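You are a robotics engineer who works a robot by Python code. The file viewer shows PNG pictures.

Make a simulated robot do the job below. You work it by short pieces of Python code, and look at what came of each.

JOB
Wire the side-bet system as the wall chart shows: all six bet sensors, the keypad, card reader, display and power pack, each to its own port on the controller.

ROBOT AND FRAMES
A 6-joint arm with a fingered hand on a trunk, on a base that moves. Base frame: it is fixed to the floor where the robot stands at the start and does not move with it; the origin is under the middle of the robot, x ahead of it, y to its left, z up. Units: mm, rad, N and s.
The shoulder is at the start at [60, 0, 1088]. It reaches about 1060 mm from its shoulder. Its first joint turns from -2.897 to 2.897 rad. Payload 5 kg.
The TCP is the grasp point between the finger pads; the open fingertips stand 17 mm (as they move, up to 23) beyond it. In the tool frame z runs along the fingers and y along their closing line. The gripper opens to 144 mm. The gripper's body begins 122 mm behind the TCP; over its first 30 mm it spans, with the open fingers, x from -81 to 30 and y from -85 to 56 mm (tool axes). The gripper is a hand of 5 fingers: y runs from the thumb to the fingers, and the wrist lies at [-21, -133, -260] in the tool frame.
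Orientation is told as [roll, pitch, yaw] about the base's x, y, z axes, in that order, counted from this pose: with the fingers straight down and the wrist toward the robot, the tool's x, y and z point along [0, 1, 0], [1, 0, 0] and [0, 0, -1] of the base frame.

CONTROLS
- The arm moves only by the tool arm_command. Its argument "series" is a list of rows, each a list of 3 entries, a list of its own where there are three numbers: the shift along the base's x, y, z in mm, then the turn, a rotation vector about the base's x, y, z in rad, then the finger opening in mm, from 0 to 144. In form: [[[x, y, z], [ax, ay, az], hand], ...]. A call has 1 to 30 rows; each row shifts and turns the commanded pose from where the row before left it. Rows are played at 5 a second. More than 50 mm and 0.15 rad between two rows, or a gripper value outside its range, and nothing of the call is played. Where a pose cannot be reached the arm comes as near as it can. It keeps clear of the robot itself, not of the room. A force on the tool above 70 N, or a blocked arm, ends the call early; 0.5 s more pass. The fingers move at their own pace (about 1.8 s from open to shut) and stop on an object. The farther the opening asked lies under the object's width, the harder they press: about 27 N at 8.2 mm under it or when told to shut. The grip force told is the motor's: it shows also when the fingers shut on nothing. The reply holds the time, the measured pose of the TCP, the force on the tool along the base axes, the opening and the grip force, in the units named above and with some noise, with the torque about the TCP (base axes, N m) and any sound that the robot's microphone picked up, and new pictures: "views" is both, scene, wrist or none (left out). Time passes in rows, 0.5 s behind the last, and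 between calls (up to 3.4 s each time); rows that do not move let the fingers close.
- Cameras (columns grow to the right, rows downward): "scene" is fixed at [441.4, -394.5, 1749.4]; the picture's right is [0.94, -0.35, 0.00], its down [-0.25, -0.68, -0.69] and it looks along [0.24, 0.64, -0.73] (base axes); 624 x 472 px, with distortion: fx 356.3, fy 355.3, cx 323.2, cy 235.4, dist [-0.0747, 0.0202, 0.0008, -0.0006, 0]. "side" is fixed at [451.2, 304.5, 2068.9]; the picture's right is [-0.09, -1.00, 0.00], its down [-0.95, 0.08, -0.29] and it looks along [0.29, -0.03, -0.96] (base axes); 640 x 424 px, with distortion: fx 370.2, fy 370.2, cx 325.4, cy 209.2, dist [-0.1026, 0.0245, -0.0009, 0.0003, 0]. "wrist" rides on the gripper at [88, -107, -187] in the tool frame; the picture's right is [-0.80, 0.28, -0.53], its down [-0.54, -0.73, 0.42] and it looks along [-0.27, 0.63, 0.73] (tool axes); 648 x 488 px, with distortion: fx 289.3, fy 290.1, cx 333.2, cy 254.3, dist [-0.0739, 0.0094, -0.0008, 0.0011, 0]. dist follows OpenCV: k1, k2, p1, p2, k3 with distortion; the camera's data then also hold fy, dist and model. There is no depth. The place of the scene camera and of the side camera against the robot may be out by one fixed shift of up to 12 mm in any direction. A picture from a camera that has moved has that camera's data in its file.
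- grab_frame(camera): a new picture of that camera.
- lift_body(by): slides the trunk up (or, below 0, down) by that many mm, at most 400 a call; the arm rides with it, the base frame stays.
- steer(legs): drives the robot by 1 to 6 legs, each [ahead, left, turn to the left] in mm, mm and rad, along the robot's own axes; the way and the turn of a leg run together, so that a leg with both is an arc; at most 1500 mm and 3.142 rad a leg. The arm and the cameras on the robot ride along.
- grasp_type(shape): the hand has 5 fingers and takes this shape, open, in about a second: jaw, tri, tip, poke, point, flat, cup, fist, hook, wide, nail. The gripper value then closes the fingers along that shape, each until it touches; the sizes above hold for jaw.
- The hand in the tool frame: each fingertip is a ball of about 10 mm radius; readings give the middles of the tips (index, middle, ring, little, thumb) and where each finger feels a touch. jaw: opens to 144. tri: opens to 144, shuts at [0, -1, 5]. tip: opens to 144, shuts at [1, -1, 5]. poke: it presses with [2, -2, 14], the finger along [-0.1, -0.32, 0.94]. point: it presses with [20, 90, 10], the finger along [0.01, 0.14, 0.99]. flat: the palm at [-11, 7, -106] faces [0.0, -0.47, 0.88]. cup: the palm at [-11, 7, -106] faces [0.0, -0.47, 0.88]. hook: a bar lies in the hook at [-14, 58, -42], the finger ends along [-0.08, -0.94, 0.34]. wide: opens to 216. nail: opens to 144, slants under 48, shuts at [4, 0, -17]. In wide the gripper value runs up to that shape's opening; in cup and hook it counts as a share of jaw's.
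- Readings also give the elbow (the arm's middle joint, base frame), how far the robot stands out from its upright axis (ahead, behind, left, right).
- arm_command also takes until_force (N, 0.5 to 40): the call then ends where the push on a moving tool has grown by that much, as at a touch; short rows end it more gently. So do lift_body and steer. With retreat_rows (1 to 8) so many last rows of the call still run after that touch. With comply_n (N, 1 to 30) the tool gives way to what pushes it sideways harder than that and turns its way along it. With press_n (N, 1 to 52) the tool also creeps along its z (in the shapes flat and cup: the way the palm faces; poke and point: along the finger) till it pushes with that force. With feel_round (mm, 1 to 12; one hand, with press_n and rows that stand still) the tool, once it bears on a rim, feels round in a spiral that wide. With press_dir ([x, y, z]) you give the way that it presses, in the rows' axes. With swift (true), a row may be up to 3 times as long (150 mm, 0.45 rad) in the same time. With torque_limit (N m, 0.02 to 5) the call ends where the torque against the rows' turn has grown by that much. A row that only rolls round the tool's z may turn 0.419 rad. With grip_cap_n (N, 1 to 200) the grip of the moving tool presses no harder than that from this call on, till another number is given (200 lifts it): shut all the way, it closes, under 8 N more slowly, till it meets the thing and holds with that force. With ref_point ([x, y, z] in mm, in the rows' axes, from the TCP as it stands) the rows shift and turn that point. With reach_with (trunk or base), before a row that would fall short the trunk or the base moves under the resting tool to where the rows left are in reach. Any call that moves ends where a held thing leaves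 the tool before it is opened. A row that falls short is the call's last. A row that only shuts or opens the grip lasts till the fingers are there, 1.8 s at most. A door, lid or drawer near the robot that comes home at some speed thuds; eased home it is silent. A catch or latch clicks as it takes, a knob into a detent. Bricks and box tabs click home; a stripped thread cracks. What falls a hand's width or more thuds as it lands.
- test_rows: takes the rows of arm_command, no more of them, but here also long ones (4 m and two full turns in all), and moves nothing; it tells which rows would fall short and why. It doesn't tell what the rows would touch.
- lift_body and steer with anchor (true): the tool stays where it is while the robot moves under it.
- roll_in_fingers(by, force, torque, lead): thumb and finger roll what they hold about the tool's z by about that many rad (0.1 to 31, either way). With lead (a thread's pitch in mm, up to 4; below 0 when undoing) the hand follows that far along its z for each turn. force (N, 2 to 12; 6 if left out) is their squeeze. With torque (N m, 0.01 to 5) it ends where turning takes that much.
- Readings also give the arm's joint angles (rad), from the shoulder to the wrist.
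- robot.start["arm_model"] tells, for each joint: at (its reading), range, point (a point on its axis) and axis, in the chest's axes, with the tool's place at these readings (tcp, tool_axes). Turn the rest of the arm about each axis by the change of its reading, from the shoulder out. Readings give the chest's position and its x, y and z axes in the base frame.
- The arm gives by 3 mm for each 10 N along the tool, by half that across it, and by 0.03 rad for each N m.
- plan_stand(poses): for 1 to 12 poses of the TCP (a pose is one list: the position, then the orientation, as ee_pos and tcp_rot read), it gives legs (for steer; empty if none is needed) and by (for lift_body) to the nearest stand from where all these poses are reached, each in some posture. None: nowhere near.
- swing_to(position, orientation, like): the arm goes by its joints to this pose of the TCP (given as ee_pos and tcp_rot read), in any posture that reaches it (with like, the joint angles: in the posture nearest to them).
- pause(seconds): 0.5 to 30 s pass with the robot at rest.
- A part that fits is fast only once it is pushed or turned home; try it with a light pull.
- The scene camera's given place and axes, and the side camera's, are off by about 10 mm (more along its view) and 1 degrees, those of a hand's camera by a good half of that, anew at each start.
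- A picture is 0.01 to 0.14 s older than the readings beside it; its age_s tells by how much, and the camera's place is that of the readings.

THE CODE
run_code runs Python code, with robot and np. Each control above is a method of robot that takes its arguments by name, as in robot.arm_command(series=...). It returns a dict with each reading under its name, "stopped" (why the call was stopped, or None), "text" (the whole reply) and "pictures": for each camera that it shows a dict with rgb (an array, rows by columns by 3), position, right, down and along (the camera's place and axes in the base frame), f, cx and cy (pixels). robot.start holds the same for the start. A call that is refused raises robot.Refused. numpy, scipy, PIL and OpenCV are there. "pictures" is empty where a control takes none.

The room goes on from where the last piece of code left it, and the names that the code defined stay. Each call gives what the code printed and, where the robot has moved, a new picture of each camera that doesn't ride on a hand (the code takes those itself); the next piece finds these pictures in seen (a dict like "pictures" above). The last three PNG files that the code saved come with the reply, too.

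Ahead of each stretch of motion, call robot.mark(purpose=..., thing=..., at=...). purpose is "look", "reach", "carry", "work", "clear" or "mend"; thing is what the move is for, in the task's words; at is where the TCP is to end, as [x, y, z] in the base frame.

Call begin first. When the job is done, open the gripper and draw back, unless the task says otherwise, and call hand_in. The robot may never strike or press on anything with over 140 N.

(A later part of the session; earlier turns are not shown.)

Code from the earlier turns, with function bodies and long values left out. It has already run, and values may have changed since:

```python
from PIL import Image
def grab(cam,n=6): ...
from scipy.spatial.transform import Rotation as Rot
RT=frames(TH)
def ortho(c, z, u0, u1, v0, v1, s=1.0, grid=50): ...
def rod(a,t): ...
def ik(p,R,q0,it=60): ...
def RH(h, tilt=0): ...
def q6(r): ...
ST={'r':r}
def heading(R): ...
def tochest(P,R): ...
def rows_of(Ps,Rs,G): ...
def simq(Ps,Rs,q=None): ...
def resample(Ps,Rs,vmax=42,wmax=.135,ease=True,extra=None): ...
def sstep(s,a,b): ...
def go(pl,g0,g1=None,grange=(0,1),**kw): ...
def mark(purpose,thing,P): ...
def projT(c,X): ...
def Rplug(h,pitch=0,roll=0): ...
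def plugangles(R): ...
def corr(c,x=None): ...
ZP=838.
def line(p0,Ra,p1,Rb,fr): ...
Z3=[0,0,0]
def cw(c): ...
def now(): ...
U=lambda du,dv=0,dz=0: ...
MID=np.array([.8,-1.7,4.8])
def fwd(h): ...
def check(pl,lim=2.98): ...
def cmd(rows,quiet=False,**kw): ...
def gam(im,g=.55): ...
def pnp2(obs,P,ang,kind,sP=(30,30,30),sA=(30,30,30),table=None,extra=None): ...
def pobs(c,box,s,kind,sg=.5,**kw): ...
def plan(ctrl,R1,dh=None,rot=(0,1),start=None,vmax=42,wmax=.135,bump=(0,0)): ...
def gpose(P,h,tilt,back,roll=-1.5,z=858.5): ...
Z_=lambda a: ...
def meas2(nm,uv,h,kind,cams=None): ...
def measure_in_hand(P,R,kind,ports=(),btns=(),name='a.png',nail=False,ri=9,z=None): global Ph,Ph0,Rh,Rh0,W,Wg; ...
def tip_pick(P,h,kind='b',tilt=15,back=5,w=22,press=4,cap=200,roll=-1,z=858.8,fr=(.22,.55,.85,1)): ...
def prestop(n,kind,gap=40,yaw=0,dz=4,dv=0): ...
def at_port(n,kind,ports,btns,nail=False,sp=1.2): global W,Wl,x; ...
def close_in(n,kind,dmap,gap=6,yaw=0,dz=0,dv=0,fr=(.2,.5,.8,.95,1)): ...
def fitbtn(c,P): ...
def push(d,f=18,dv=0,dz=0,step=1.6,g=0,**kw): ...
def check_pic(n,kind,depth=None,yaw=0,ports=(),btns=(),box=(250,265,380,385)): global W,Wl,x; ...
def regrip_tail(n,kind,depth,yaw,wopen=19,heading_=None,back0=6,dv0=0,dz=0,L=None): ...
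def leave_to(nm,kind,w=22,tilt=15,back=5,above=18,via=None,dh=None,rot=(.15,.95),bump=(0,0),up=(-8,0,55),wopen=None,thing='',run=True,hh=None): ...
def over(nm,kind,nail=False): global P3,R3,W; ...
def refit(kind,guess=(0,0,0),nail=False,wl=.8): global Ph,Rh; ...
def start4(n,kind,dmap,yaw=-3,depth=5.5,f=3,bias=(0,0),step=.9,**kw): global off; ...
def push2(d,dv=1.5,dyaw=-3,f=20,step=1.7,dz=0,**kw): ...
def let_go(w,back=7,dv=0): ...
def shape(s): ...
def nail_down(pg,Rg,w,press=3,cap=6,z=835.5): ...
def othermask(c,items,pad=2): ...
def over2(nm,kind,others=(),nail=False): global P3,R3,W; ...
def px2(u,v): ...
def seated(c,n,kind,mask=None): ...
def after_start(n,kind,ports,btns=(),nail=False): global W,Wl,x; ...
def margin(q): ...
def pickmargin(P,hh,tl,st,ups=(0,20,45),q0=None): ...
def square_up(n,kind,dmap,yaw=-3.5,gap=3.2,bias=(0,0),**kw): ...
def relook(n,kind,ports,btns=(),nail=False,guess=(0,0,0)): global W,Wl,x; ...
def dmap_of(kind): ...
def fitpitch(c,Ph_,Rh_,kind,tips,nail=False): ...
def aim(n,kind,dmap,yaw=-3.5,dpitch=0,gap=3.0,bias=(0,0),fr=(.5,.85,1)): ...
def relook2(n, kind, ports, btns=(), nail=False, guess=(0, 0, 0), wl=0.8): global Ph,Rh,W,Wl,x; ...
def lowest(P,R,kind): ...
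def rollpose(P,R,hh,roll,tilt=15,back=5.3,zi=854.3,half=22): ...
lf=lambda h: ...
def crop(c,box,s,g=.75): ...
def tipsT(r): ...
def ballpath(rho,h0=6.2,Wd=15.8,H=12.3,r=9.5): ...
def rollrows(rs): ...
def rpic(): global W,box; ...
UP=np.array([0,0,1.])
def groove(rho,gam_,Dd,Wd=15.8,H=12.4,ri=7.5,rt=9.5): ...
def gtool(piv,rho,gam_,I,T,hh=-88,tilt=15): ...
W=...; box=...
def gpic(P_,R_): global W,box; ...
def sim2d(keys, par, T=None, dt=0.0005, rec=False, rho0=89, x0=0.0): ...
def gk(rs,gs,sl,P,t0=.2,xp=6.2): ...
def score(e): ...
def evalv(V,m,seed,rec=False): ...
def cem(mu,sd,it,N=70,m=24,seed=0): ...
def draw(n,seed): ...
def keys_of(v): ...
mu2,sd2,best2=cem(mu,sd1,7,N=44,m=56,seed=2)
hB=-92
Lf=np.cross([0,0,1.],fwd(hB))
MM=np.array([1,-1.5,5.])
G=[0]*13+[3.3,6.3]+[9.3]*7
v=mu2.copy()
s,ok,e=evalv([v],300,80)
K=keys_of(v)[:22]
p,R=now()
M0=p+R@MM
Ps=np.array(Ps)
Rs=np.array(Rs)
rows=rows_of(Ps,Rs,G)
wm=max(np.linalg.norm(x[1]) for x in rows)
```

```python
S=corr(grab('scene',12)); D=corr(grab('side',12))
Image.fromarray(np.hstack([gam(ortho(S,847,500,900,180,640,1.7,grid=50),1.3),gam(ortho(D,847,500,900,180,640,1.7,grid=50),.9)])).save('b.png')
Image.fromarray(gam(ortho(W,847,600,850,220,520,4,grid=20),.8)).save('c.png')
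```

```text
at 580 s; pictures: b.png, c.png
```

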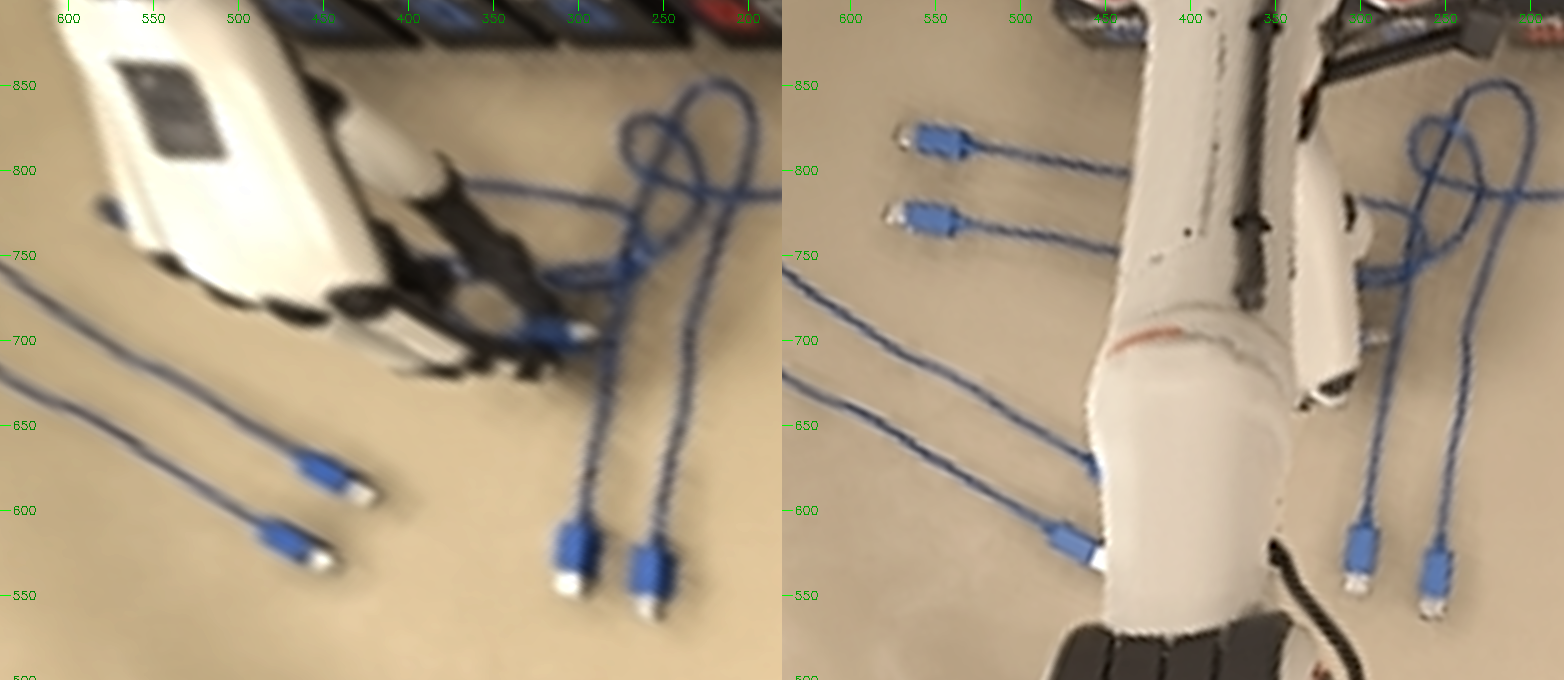

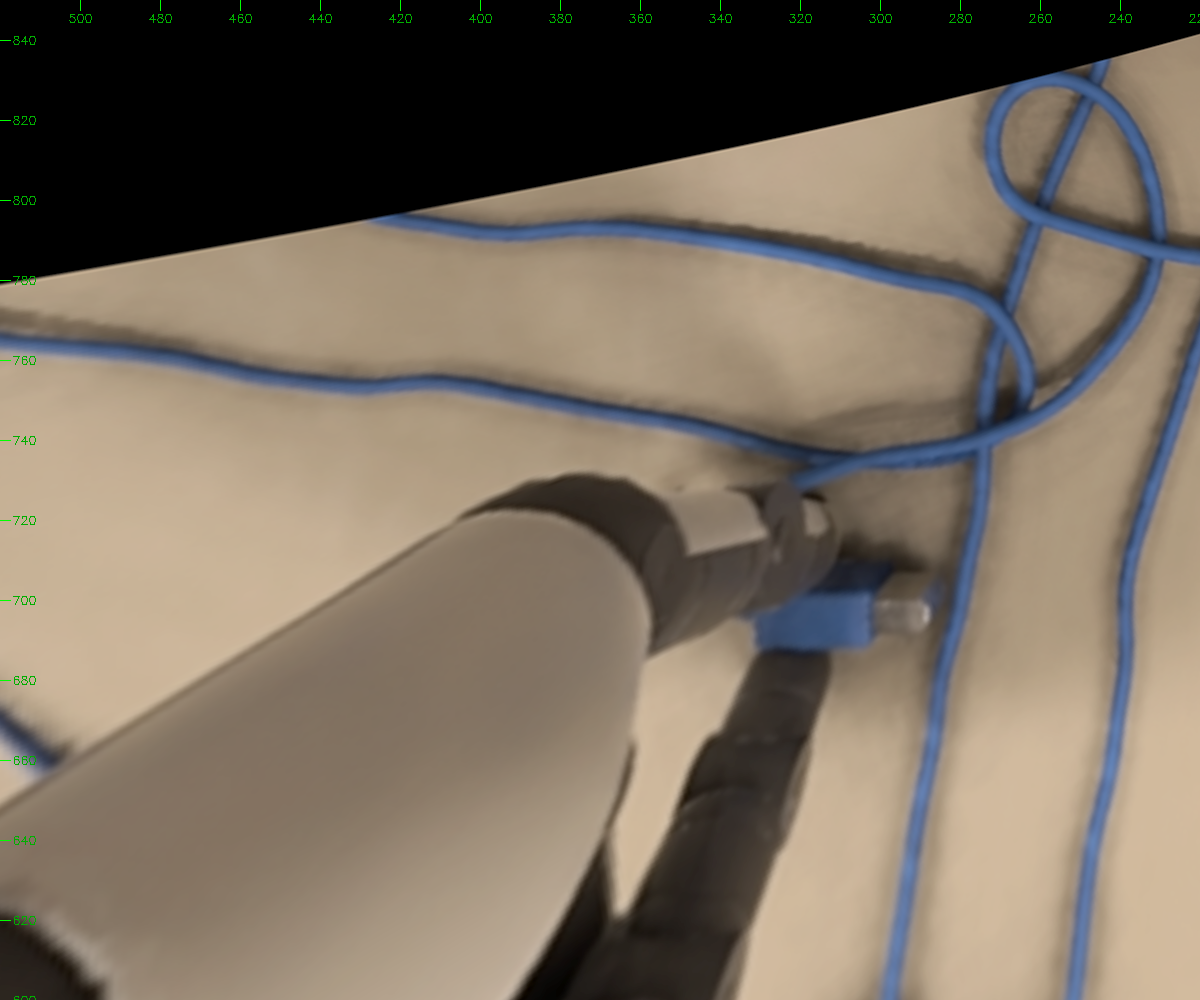

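```python
ob=[pobs(W,box,10,'b',.5,bfnu=(308,108),bfnd=(262,245),bfxd=(175,288),brnu=(565,255),tfnu=(172,72),tfnd=(132,135))]
PB,RB,f=pnp2(ob,(701,312,852),(-92,0,90),'b',table=.3,sA=(30,4,20)); print(PB.round(1),plugangles(RB).round(1),f.round(1))
hB=plugangles(RB)[0]; p,R=now(); pg,Rg=gpose(PB-fwd(hB)*2,hB+180,0,0,-1,859.3)
for bump in((0,0),(-15,0),(15,0),(0,-20),(0,20),(-15,-20),(-20,20)):
    pl=plan([p+[0,0,50],pg+[0,0,55],pg+[0,0,18]],Rg,dh=hB+180-heading(R),rot=(.12,.97),wmax=.145,bump=bump); print(bump,end=' '); check(pl)
Qs,E=simq(pl[0],pl[1])
def unwind(p0,h0,hend,roll=-1,n=40,bump=(0,0),ext=8,lift=3):
    r_=15; L0=50; lf_=lambda h:np.cross(UP,fwd(h)); C=p0-fwd(h0)*L0+lf_(h0)*r_; Ps=[];Rs=[]
    for s in np.linspace(0,1,n):
        h=h0+(hend-h0)*s; L=L0+r_*np.radians(h0-h)*(1-.35*s*(1-s)*4)+ext*s*s; X=C-lf_(h)*r_+fwd(h)*L+UP*lift*np.sin(np.pi*s)**.5+np.array([-12*s**2,0,0])
        Rk=gpose(X,h+180,0,0,roll)[1]@Rot.from_rotvec(np.radians([bump[0],bump[1],0])*np.sin(np.pi*s)).as_matrix(); Ps.append(X); Rs.append(Rk)
    return np.array(Ps),np.array(Rs)
Pu,Ru=unwind(pg,hB,-278); print(Pu[::4].round(0))
q0=ik(*tochest(pg,Rg),Qs[-1],60)[0]; Q,E=simq(Pu,Ru,q0); print(Q[::4].round(2),E.max())
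```

```text
[701.7 310.6 851.8] [-88.5   0.   87.8] [ 0.7 -0.1  1.3 -0.6 -1.2  0.   1.1  0.4 -2.6 -1.1 -0.3  2.   0.  -0.  -0.   0.1  0.  -0.1 -0.2]
(0, 0) rows 25 maxerr 0.0 max dq 0.47 qmax [-0.02  0.51  2.52 -0.01  2.12  2.52] qmin [-0.41 -0.26  1.63 -1.15  0.21 -0.1 ] end [-0.02 -0.23  2.52 -0.01  0.21 -0.1 ]
(-15, 0) rows 25 maxerr 0.0 max dq 0.60 qmax [-0.02  0.55  2.56 -0.01  2.3   2.52] qmin [-0.55 -0.29  1.56 -1.44  0.21 -0.1 ] end [-0.02 -0.23  2.52 -0.01  0.21 -0.1 ]
(15, 0) rows 25 maxerr 0.0 max dq 0.36 qmax [-0.02  0.51  2.52 -0.01  2.07  2.52] qmin [-0.24 -0.24  1.63 -0.84  0.21 -0.1 ] end [-0.02 -0.23  2.52 -0.01  0.21 -0.1 ]
(0, -20) rows 25 maxerr 0.0 max dq 0.53 qmax [-0.02  0.51  2.52 -0.01  2.19  2.52] qmin [-0.42 -0.25  1.61 -1.19  0.21 -0.1 ] end [-0.02 -0.23  2.52 -0.01  0.21 -0.1 ]
(0, 20) rows 25 maxerr 0.0 max dq 0.39 qmax [-0.02  0.51  2.54 -0.01  2.11  2.52] qmin [-0.49 -0.29  1.62 -1.25  0.21 -0.1 ] end [-0.02 -0.23  2.52 -0.01  0.21 -0.1 ]
(-15, -20) rows 26 maxerr 0.0 max dq 0.64 qmax [-0.02  0.62  2.53 -0.01  2.47  2.52] qmin [-0.54 -0.27  1.49 -1.41  0.21 -0.1 ] end [-0.02 -0.23  2.52 -0.01  0.21 -0.1 ]
(-20, 20) rows 26 maxerr 69.6 max dq 0.71 qmax [-0.02  0.56  2.57 -0.01  2.31  2.52] qmin [-0.65 -0.34  1.56 -1.67  0.2  -0.1 ] end [-0.02 -0.23  2.52 -0.01  0.21 -0.1 ]
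[[703. 312. 859.]
 [686. 315. 861.]
 [669. 325. 862.]
 [656. 341. 862.]
 [648. 361. 862.]
 [647. 384. 862.]
 [652. 407. 862.]
 [665. 429. 862.]
 [684. 448. 861.]
 [710. 461. 861.]]
[[-0.02 -0.18  2.54  0.02  0.14 -0.1 ]
 [-0.2  -0.23  2.57 -1.12  0.42  1.29]
 [-0.38 -0.18  2.53 -1.21  0.79  1.6 ]
 [-0.51 -0.08  2.43 -1.16  1.11  1.78]
 [-0.58  0.05  2.28 -1.08  1.37  1.91]
 [-0.58  0.19  2.11 -0.99  1.59  2.03]
 [-0.56  0.32  1.94 -0.9   1.78  2.15]
 [-0.5   0.43  1.77 -0.8   1.93  2.28]
 [-0.44  0.53  1.62 -0.69  2.04  2.44]
 [-0.36  0.61  1.48 -0.56  2.09  2.65]] 5.390455592490783
at 580 s; pictures: none, as the robot has not moved
```

```python
def unwind(p0,h0,hend,t0,t1,roll=-1,n=60,ext=8,lift=3):
    r_=15; L0=50; lf_=lambda h:np.cross(UP,fwd(h)); C=p0-fwd(h0)*L0+lf_(h0)*r_; Ps=[];Rs=[]
    for s in np.linspace(0,1,n):
        h=h0+(hend-h0)*s; L=L0+r_*np.radians(h0-h)*(1-.35*s*(1-s)*4)+ext*s*s; X=C-lf_(h)*r_+fwd(h)*L+UP*lift*abs(np.sin(np.pi*s))**.5+np.array([-12*s**2,0,0])
        Rk=gpose(X,h+180,t0+(t1-t0)*s,0,roll)[1]; Ps.append(X-Rk@MID); Rs.append(Rk)
    return resample(Ps,Rs,wmax=.14)
for tl in(-25,-15,15,25):
  for rl in(-1,4):
    pg,Rg=gpose(PB-fwd(hB)*2,hB+180,tl,0,rl,859.3)
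    pl=plan([p+[0,0,50],pg+[0,0,55],pg+[0,0,18]],Rg,dh=hB+180-heading(R),rot=(.12,.97),wmax=.145,bump=(15,0)); Qs,E=simq(pl[0],pl[1])
    pu=unwind(pg+Rg@MID,hB,-275,tl,tl,rl); Q,E2=simq(pu[0],pu[1],ik(*tochest(pg,Rg),Qs[-1],60)[0])
    print(tl,rl,'turn',len(E),'err %.1f dq %.2f'%(E.max(),np.abs(np.diff(Qs,axis=0)).max()),Qs[-1].round(2),'| unwind',len(E2),'err %.1f dq %.2f'%(E2.max(),np.abs(np.diff(Q,axis=0)).max()),Q[-1].round(2))
```

```text
-25 -1 turn 26 err 0.0 dq 0.11 [-0.39 -0.13  2.48 -1.41  0.69  1.03] | unwind 25 err 0.0 dq 0.13 [-0.14  0.58  1.59 -0.16  1.96  2.43]
-25 4 turn 26 err 0.0 dq 0.11 [-0.38 -0.09  2.41 -1.25  0.74  0.85] | unwind 25 err 0.0 dq 0.12 [-0.14  0.5   1.68 -0.08  1.81  2.5 ]
-15 -1 turn 25 err 0.0 dq 0.14 [-0.25 -0.2   2.51 -1.17  0.45  0.93] | unwind 25 err 0.0 dq 0.14 [-0.22  0.59  1.54 -0.26  1.98  2.6 ]
-15 4 turn 25 err 0.0 dq 0.12 [-0.24 -0.15  2.43 -0.97  0.53  0.69] | unwind 25 err 0.0 dq 0.13 [-0.22  0.52  1.62 -0.2   1.83  2.67]
15 -1 turn 25 err 0.0 dq 0.64 [ 0.21 -0.17  2.51  1.03  0.45 -1.25] | unwind 25 err 107.6 dq 1.85 [-0.42  0.75  1.3  -0.68  2.24  2.91]
15 4 turn 25 err 0.0 dq 0.46 [ 0.2  -0.12  2.44  0.76  0.52 -1.03] | unwind 25 err 69.2 dq 0.88 [-0.44  0.68  1.38 -0.63  2.09  3.  ]
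25 -1 turn 25 err 0.0 dq 0.68 [ 0.34 -0.09  2.49  1.14  0.68 -1.49] | unwind 25 err 668.4 dq 0.47 [-0.9   0.46  1.24  2.86 -2.56  2.19]
25 4 turn 25 err 0.0 dq 0.51 [ 0.33 -0.05  2.42  0.94  0.72 -1.31] | unwind 25 err 176.1 dq 1.64 [-0.5   0.77  1.29 -0.8   2.25  3.  ]
at 580 s; pictures: none, as the robot has not moved
```

```python
hB=-90; pg,Rg=gpose(PB-fwd(hB)*2,hB+180,-20,0,0,859.3); p,R=now()
mark('mend','Seat 2 plug',pg); r=cmd([[U(0,0,3),Z3,17]],grip_cap_n=200); p,R=now()
pl=plan([p+[0,0,50],pg+[0,0,50],pg+[0,0,17]],Rg,dh=hB+180-heading(R),rot=(.12,.97),wmax=.145,bump=(8,0))
if check(pl):
    r=go(pl,17,17); gpic(PB,RB)
    Image.fromarray(gam(ortho(W,847,600,850,220,520,4,grid=20),.8)).save('c.png')
```

```text
t 580.4 stop None | tcp [702.84 318.02 859.51] h -92.10 z-axis [-1.92  3.12] | [-0.9, -0.8, 2.2] [-0.03, -0.05, 0.01] 14.2 0.0 q [-0.07  0.52  1.65 -0.57  2.03  2.52]
    ['touch: [-, -, -, -, [5.1, -23.2, 17.4]]', "joints allow a turn about the tool's z of: [0.524, -2.967]"]
rows 25 maxerr 0.0 max dq 0.12 qmax [-0.07  0.52  2.47 -0.57  2.09  2.52] qmin [-0.38 -0.15  1.63 -1.28  0.61  0.94] end [-0.33 -0.15  2.47 -1.28  0.61  0.98]
t 585.9 stop None | tcp [703.31 313.42 875.72] h 90.02 z-axis [  0.  -19.6] | [0.6, 0.5, 0.7] [0.03, -0.02, -0.03] 19.0 0.1 q [-0.33 -0.15  2.48 -1.28  0.61  0.98]
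    ["joints allow a turn about the tool's z of: [3.316, -0.175]"]
index [722.  312.5 868.8] thumb [683.3 312.1 871.7] [ 1.4 18.9  6.4] [  0.1 -19.8   3.8] None [0.7 0.3 0.7]
(276, 294, 346, 354)
at 586 s; pictures: scene, side, a.png, c.png
```

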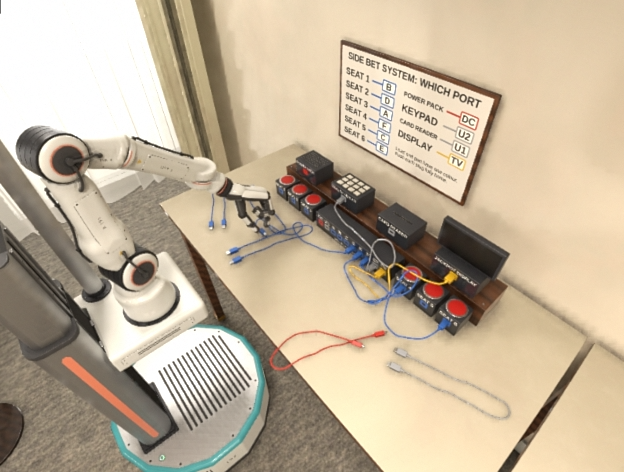

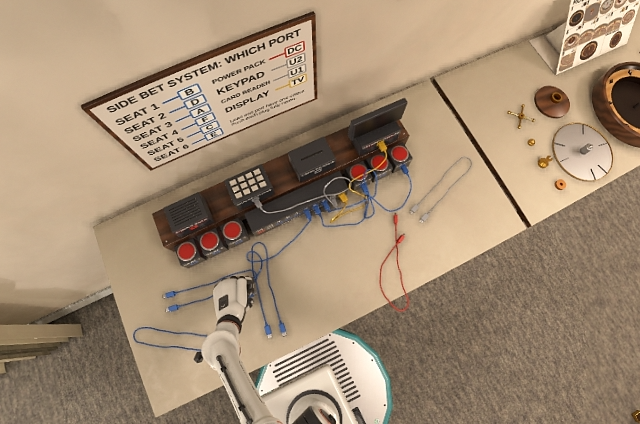

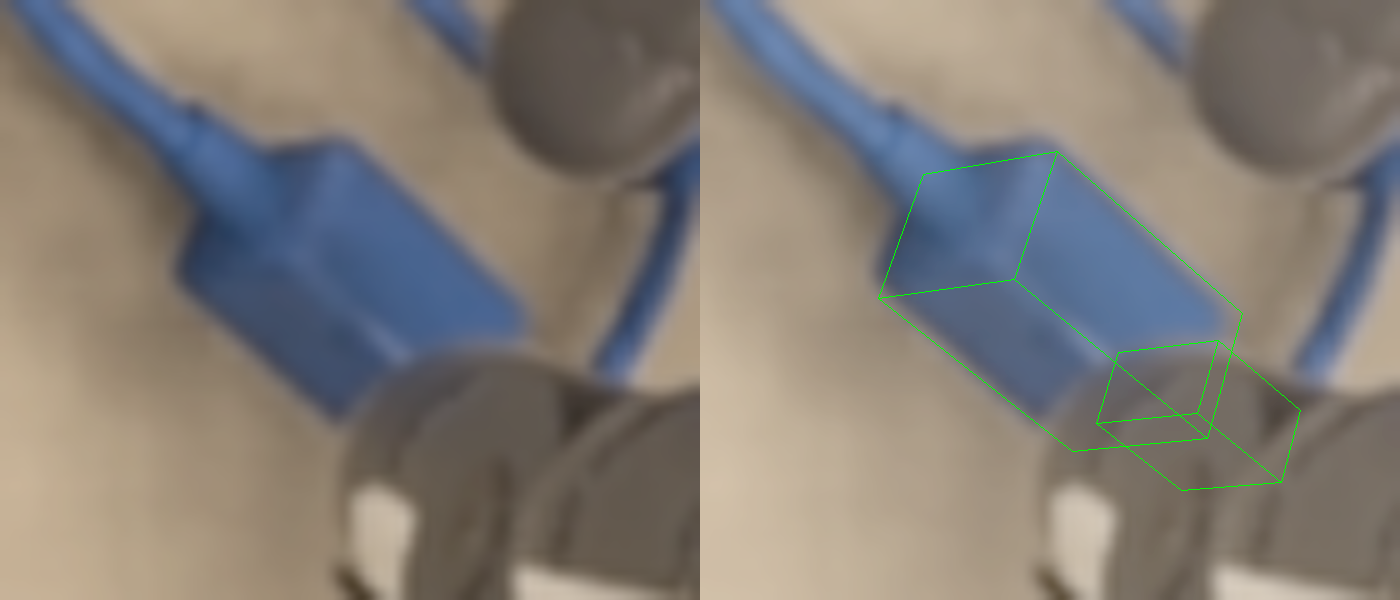

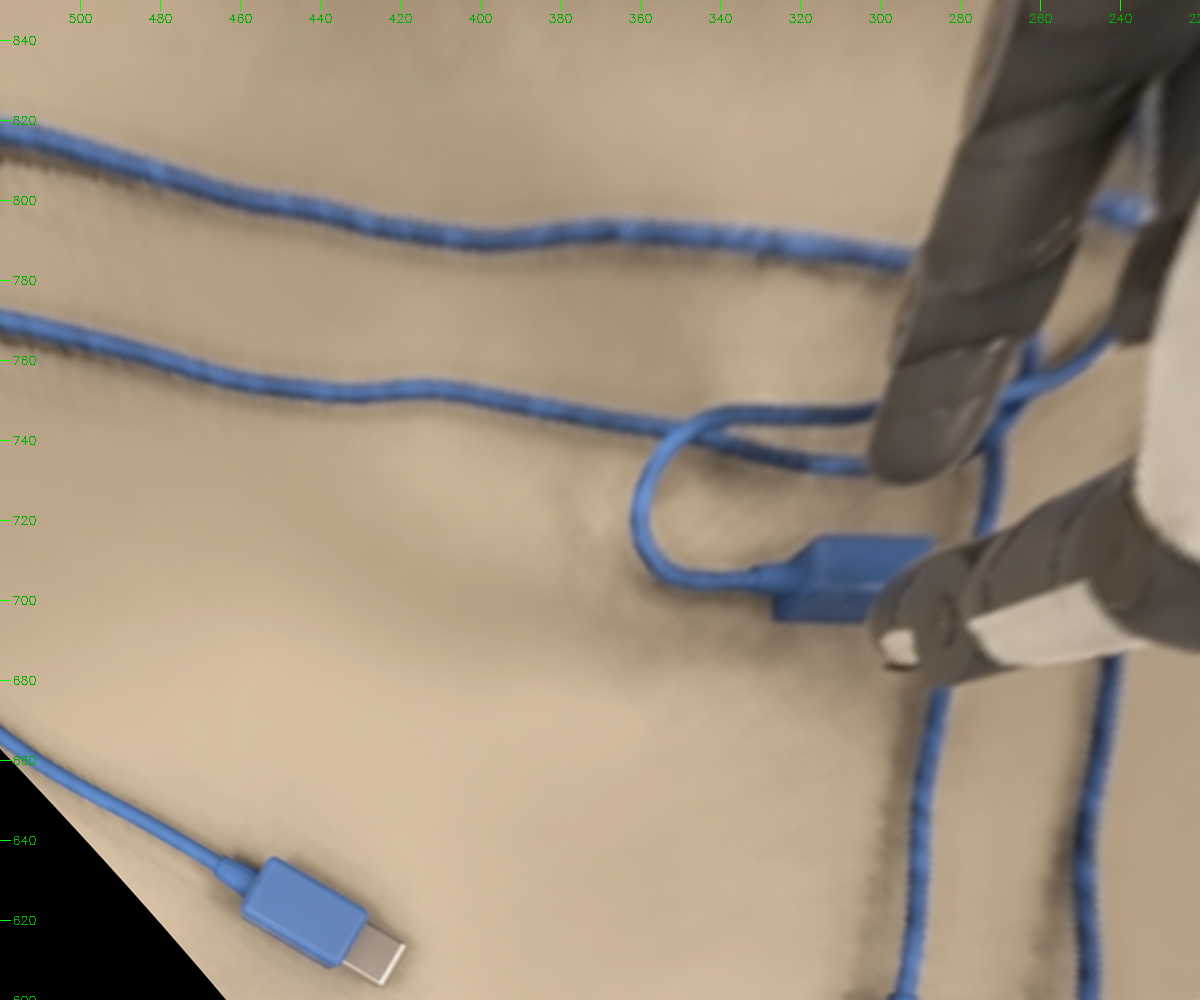

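```python
ob=[pobs(W,box,10,'b',.5,brnd=(345,135),brnu=(300,262),brxu=(175,272),bfnd=(532,312))]
P_,R_,f=pnp2(ob,PB,(-90,-2,90),'b',table=.3,sA=(10,4,20)); print(P_.round(1),plugangles(R_).round(1),f.round(1)); PB=P_; hB=plugangles(R_)[0]
pg,Rg=gpose(PB-fwd(hB)*1.5,hB+180,-20,0,0,858.8)
def unwind(p0,h0,hend,t0,t1,roll1,n=80,ext=8):
    r_=15; L0=40; lf_=lambda h:np.cross(UP,fwd(h)); C=p0-fwd(h0)*L0+lf_(h0)*r_; Ps=[];Rs=[]
    for s0 in np.linspace(0,1,n):
        s=np.clip((s0-.08)/.92,0,1); rl=roll1*sstep(np.array([s0]),0,.25)[0]
        h=h0+(hend-h0)*s; L=L0+r_*np.radians(h0-h)*(1-.25*s*(1-s)*4)+ext*s*s; X=C-lf_(h)*r_+fwd(h)*L+np.array([-22*s**2,0,0])
        X[2]=p0[2]+15*np.sin(np.radians(rl))+3*abs(np.sin(np.pi*s0))**.5-1.5*s0
        Rk=rod(fwd(h+180),np.radians(rl))@RH(h+180,t0+(t1-t0)*s0); Ps.append(X-Rk@MID); Rs.append(Rk)
    return resample(Ps,Rs,wmax=.142)
for rl,t1 in((35,-20),(35,-10),(28,-20)):
    pu=unwind(pg+Rg@MID,hB,-277,-20,t1,rl); Q,E2=simq(pu[0],pu[1],ik(*tochest(pg,Rg),q6(ST['r']),60)[0]); print(rl,t1,len(E2),'err %.1f dq %.2f'%(E2.max(),np.abs(np.diff(Q,axis=0)).max()),Q[-1].round(2),pu[0][-1].round(0),'min idx z %.1f'%min((a+b@[1,14.5,5.5])[2] for a,b in zip(*pu[:2])))
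```

```text
[702.1 312.  851.7] [-91.1  -0.   90.2] [ 1.3  0.2 -0.1 -0.2 -1.7  0.3  0.3 -0.2  0.   0.  -0.  -0.1  0.5  0.  -0.1]
35 -20 27 err 0.0 dq 0.26 [-0.25  0.09  2.16  0.09  1.03  2.79] [718. 447. 864.] min idx z 851.2
35 -10 28 err 34.1 dq 0.27 [-0.35  0.11  2.11 -0.1   1.05  3.  ] [718. 448. 864.] min idx z 851.2
28 -20 27 err 0.0 dq 0.22 [-0.22  0.17  2.06  0.05  1.21  2.74] [719. 447. 863.] min idx z 851.3
at 586 s; pictures: none, as the robot has not moved
```

```python
p,R=now(); mark('mend','Seat 2 plug',pg)
Ps,Rs,_=line(p,R,pg,Rg,[.22,.55,.85,1]); Ps[1:,:2]=p[:2]+(pg[:2]-p[:2])*np.array([.6,1,1,1])[:,None]
r=cmd(rows_of(Ps,Rs,[17]*5),until_force=4)
if not r['stopped'] or now()[0][2]<861:
    r=cmd([[Z3,Z3,0]]*2,grip_cap_n=15); print(r['fingertips'][0],r['fingertips'][4],r.get('touch'))
    if r['gripper_width']>7:
        p,R=now(); pu=unwind(p+R@MID,hB,-277,-20,-20,35); pu[0][1:,2]+=1.2; pu[0][0]=p; pu[1][0]=R
        if check(pu):
            mark('mend','Seat 2 plug',pu[0][-1]); r=go(pu,0); p,R=now(); gpic(p+R@MID+fwd(83)*1.5-UP*2,Rplug(83,0,55))
            Image.fromarray(gam(ortho(W,847,600,850,220,520,4,grid=20),.8)).save('c.png')
```

```text
t 587.1 stop None | tcp [703.96 314.24 858.46] h 88.92 z-axis [ -0.36 -19.6 ] | [0.5, 0.1, 2.5] [0.02, -0.07, -0.01] 19.2 0.1 q [-0.33 -0.11  2.48 -1.36  0.6   1.09]
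    ['touch: [[4.8, 20.9, 17.9], -, -, -, -]', "joints allow a turn about the tool's z of: [3.316, -0.175]"]
t 588.6 stop None | tcp [703.98 314.11 858.26] h 88.94 z-axis [ -0.35 -19.59] | [0.7, -0.3, 3.1] [0.03, -0.08, -0.02] 8.0 14.7 q [-0.33 -0.11  2.48 -1.36  0.6   1.09]
    ['mean force: [0.62, 0.63, 2.87]', 'touch: [[1.9, 7.7, 7.1], -, -, -, [0.5, -7.0, 5.5]]', "joints allow a turn about the tool's z of: [3.316, -0.175]"]
[1.4, 15.0, 6.0] [0.1, -16.3, 4.3] [[1.9, 7.7, 7.1], None, None, None, [0.5, -7.0, 5.5]]
rows 27 maxerr 0.0 max dq 0.26 qmax [-0.1   0.25  2.48  0.09  1.43  2.79] qmin [-0.33 -0.11  1.94 -1.36  0.6   0.29] end [-0.25  0.09  2.16  0.09  1.04  2.79]
t 594.9 stop None | tcp [718.03 446.98 864.68] h -85.19 z-axis [33.04 15.72] | [0.4, -0.9, 0.1] [0.02, 0.0, -0.04] 9.8 7.0 q [-0.25  0.08  2.17  0.09  1.03  2.79]
    ['touch: [[1.5, 7.0, 7.0], -, -, -, [1.0, -7.6, 5.5]]', "joints allow a turn about the tool's z of: [1.745, -1.571]"]
index [710.  449.7 852.9] thumb [733.4 446.5 871.3] [ 0.4 13.1  5.4] [  0.2 -16.8   3.8] [[1.5, 7.0, 7.0], None, None, None, [1.0, -7.6, 5.5]] [ 0.1 -1.   0.1]
(291, 291, 361, 351)
at 595 s; pictures: scene, side, a.png, c.png
```

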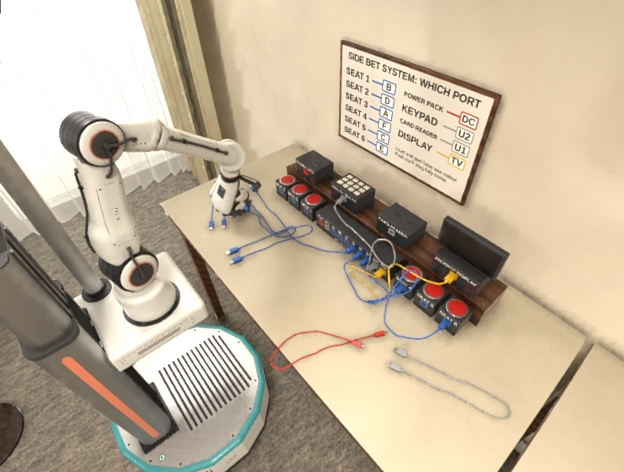

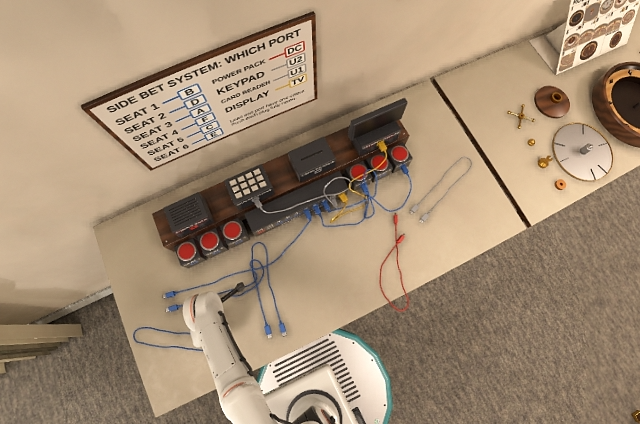

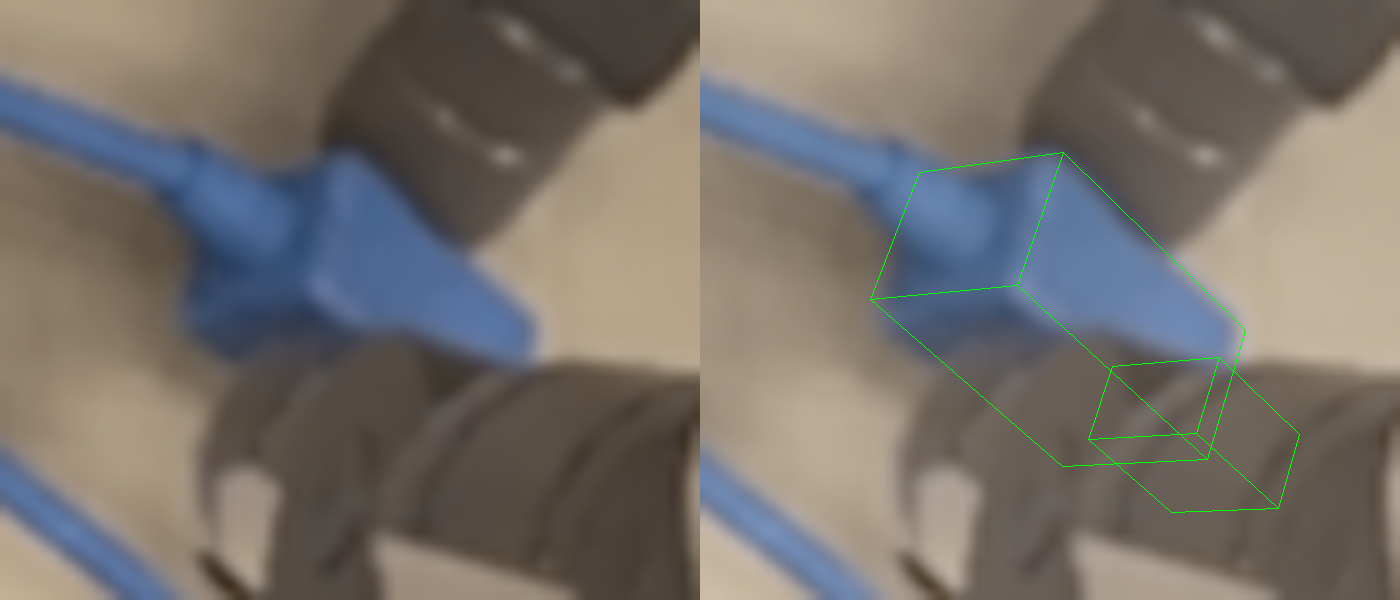

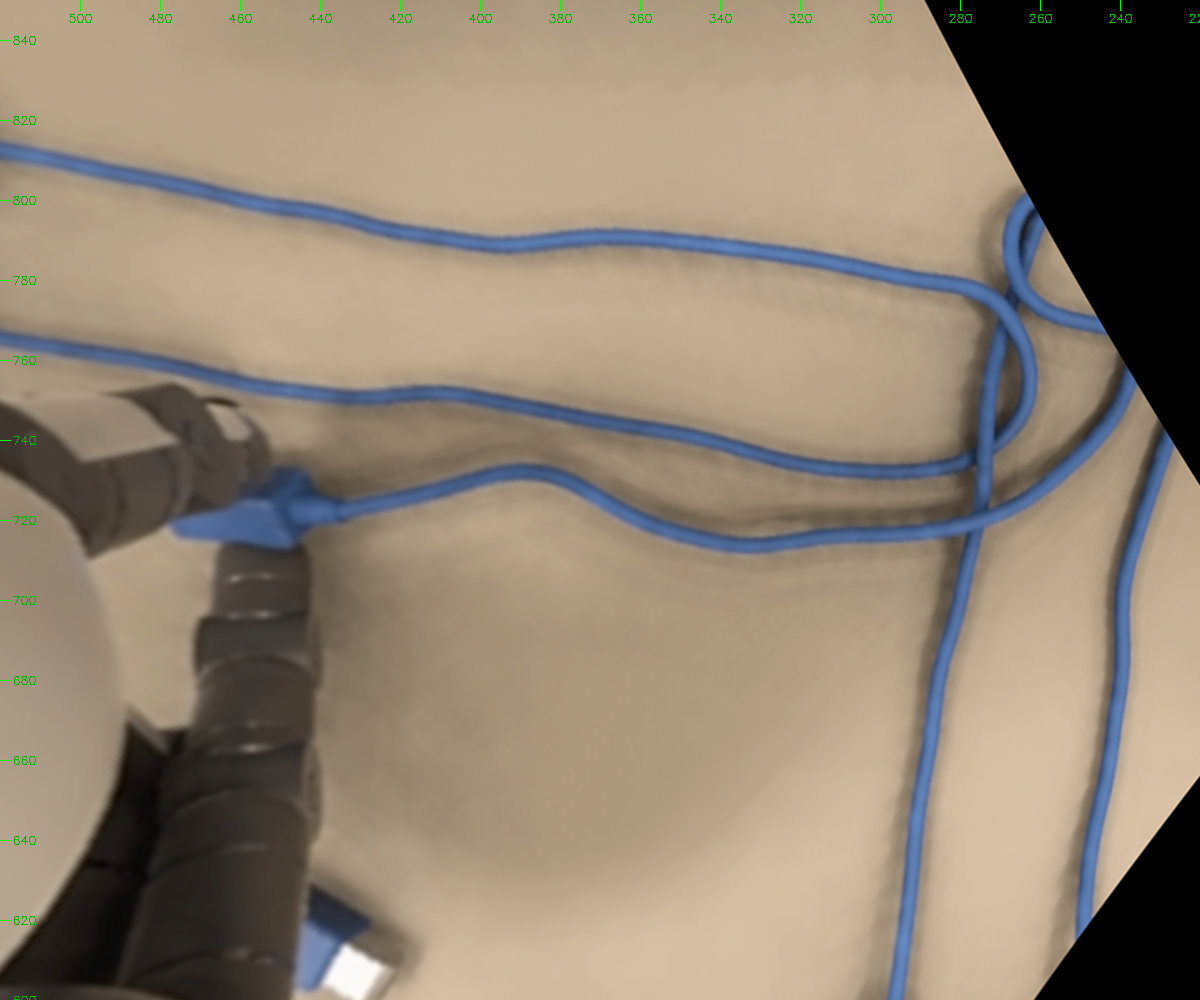

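```python
p,R=now(); ax=fwd(-97); Tt=lambda w:np.array([.1,-(16.3+(w-9)*.46),4.])
ths=[(733.6,871.5),(731,871),(726,870),(721,869),(717,868.5),(717,876),(720,888)]; ws=[14,20,24,24,24,24,24]; rls=[-6,-12,-18,-23,-26,-28,-28]; Ps=[p];Rs=[R]
for (u_,z_),w,a in zip(ths,ws,rls):
    Rk=rod(ax,np.radians(a))@R; Ps.append(np.array([u_,446.8,z_])-Rk@Tt(w)); Rs.append(Rk); print((Ps[-1]+Rk@[1,w*.5+10,5.8]).round(1),end='')
Ps=np.array(Ps);Rs=np.array(Rs)
if check((Ps,Rs,None)):
    r=cmd(rows_of(Ps,Rs,[0]+ws),grip_cap_n=200); gpic(np.array([712.5,449,ZP+6]),Rplug(85))
    Image.fromarray(gam(ortho(W,847,600,850,220,520,4,grid=20),.8)).save('c.png')
```

```text
[703.6 450.3 852.5][694.  451.1 853. ][683.7 451.8 854.9][677.5 451.9 857.6][673.  452.  859.4][672.7 452.  868.5][675.7 452.  880.5]rows 7 maxerr 0.0 max dq 0.15 qmax [-0.16  0.35  2.17  0.09  1.77  2.79] qmin [-0.25  0.08  1.8  -0.13  1.03  2.6 ] end [-0.16  0.34  1.8  -0.13  1.77  2.6 ]
t 596.8 stop None | tcp [696.43 448.3  888.91] h -94.50 z-axis [ 8.99 18.65] | [0.1, 1.5, -0.2] [-0.03, -0.01, -0.01] 24.3 0.1 q [-0.16  0.33  1.81 -0.13  1.76  2.6 ]
    ["joints allow a turn about the tool's z of: [0.698, -2.793]"]
index [675.3 452.1 880.7] thumb [719.8 446.7 886.8] [ 0.7 22.2  5.6] [  0.3 -23.1   5.2] None [ 0.6  1.4 -0.2]
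(258, 305, 328, 365)
at 597 s; pictures: scene, side, a.png, c.png
```

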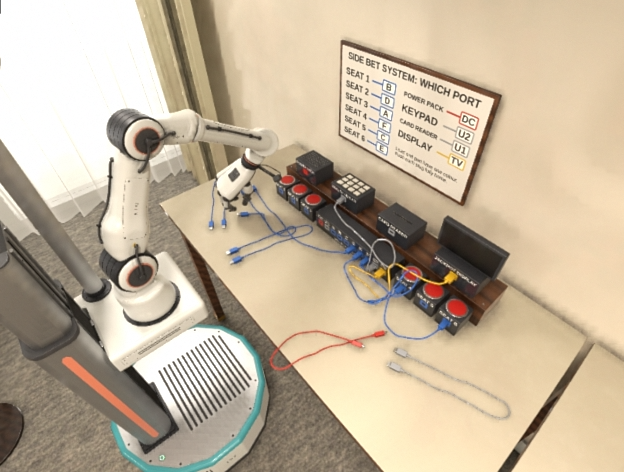

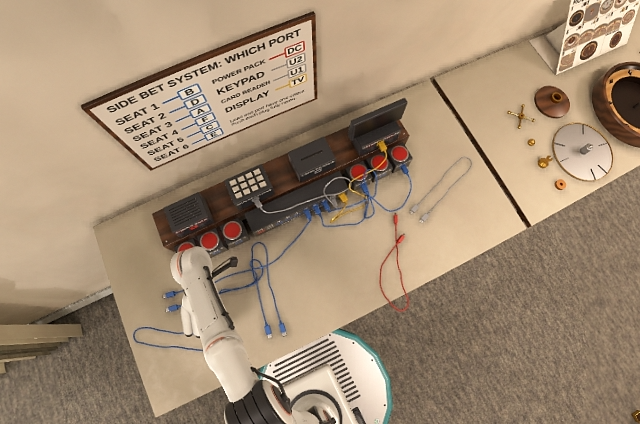

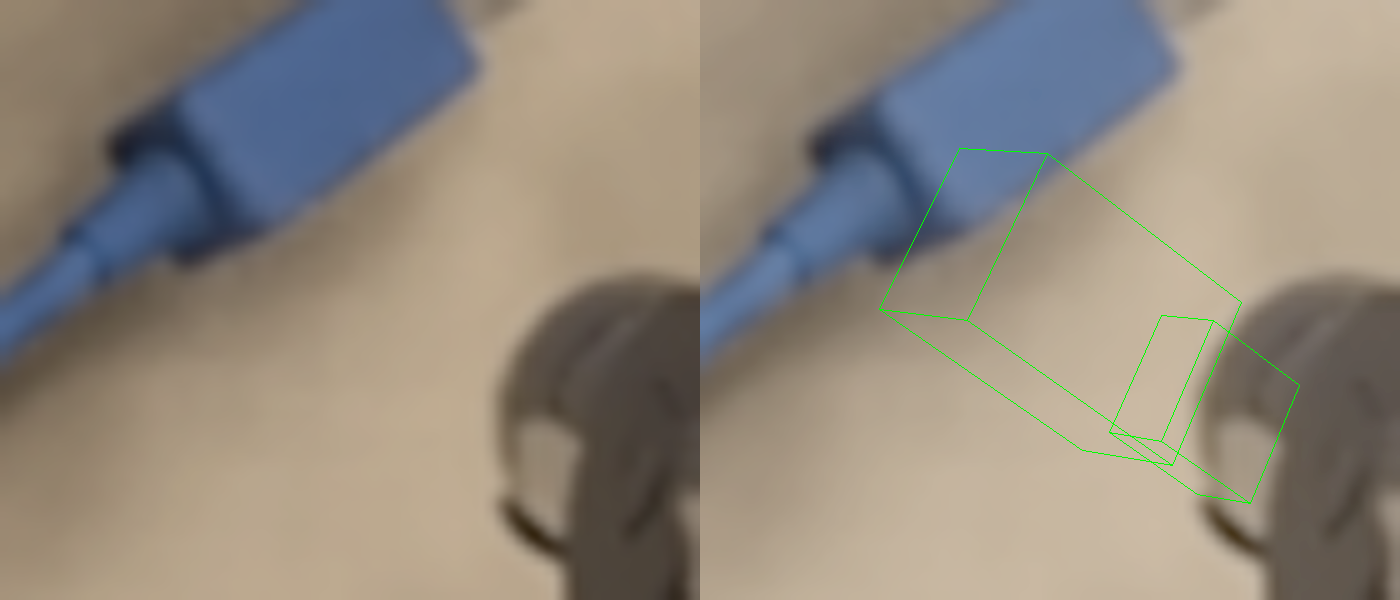

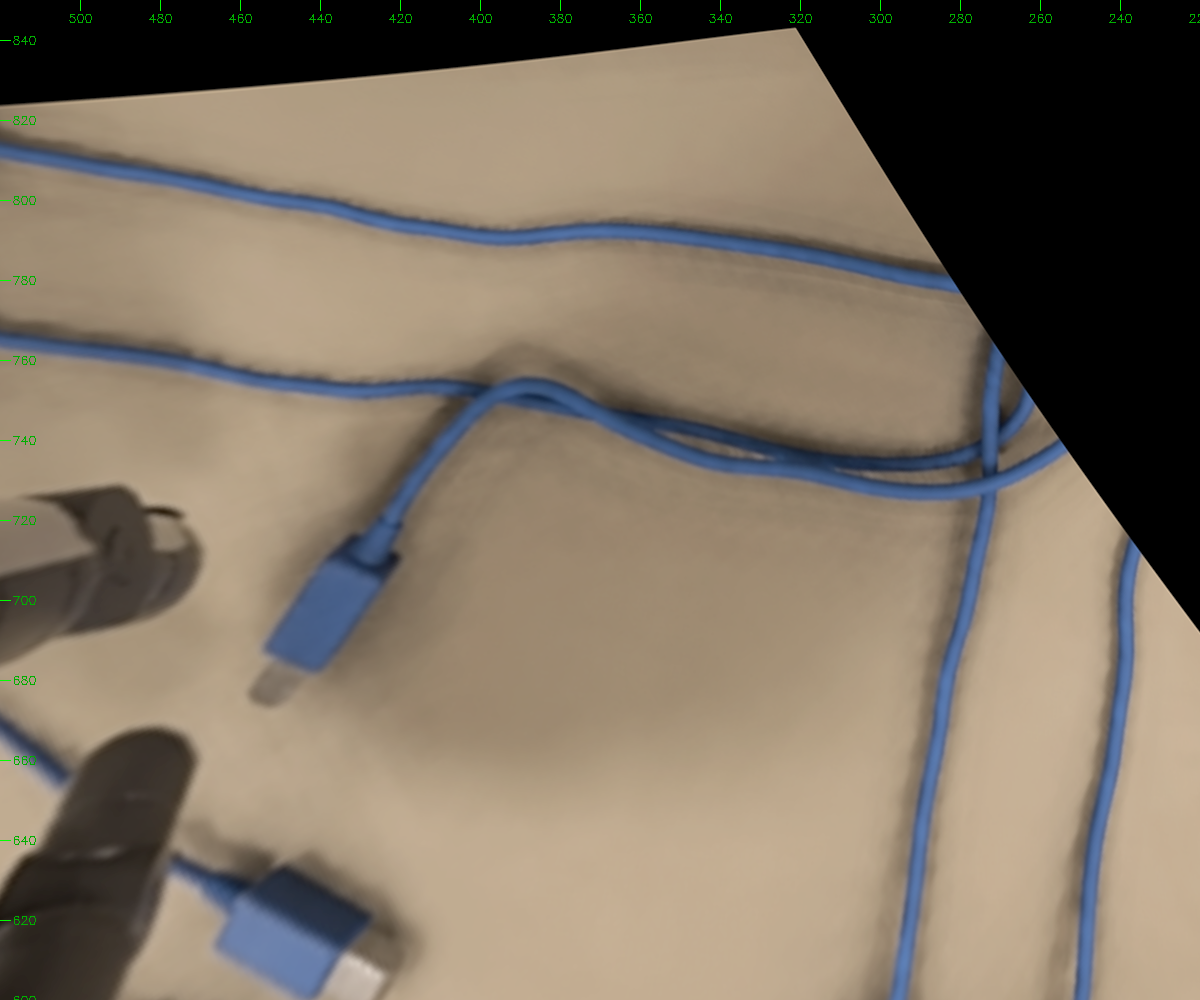

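```python
m=projT(W,np.array([700,433,852.])); box=(int(m[0])-35,int(m[1])-30,int(m[0])+35,int(m[1])+30); print(box,RT@W['position'])
Image.fromarray(crop(W,box,14)).save('a.png')
S=corr(grab('scene',12)); D=corr(grab('side',12))
ms=projT(S,np.array([700,433,852.])); bs=(int(ms[0])-25,int(ms[1])-25,int(ms[0])+25,int(ms[1])+25)
Image.fromarray(crop(S,bs,16,1.2)).save('b.png')
```

```text
(252, 283, 322, 343) [ 763.68  289.8  1049.  ]
at 597 s; pictures: a.png, b.png
```

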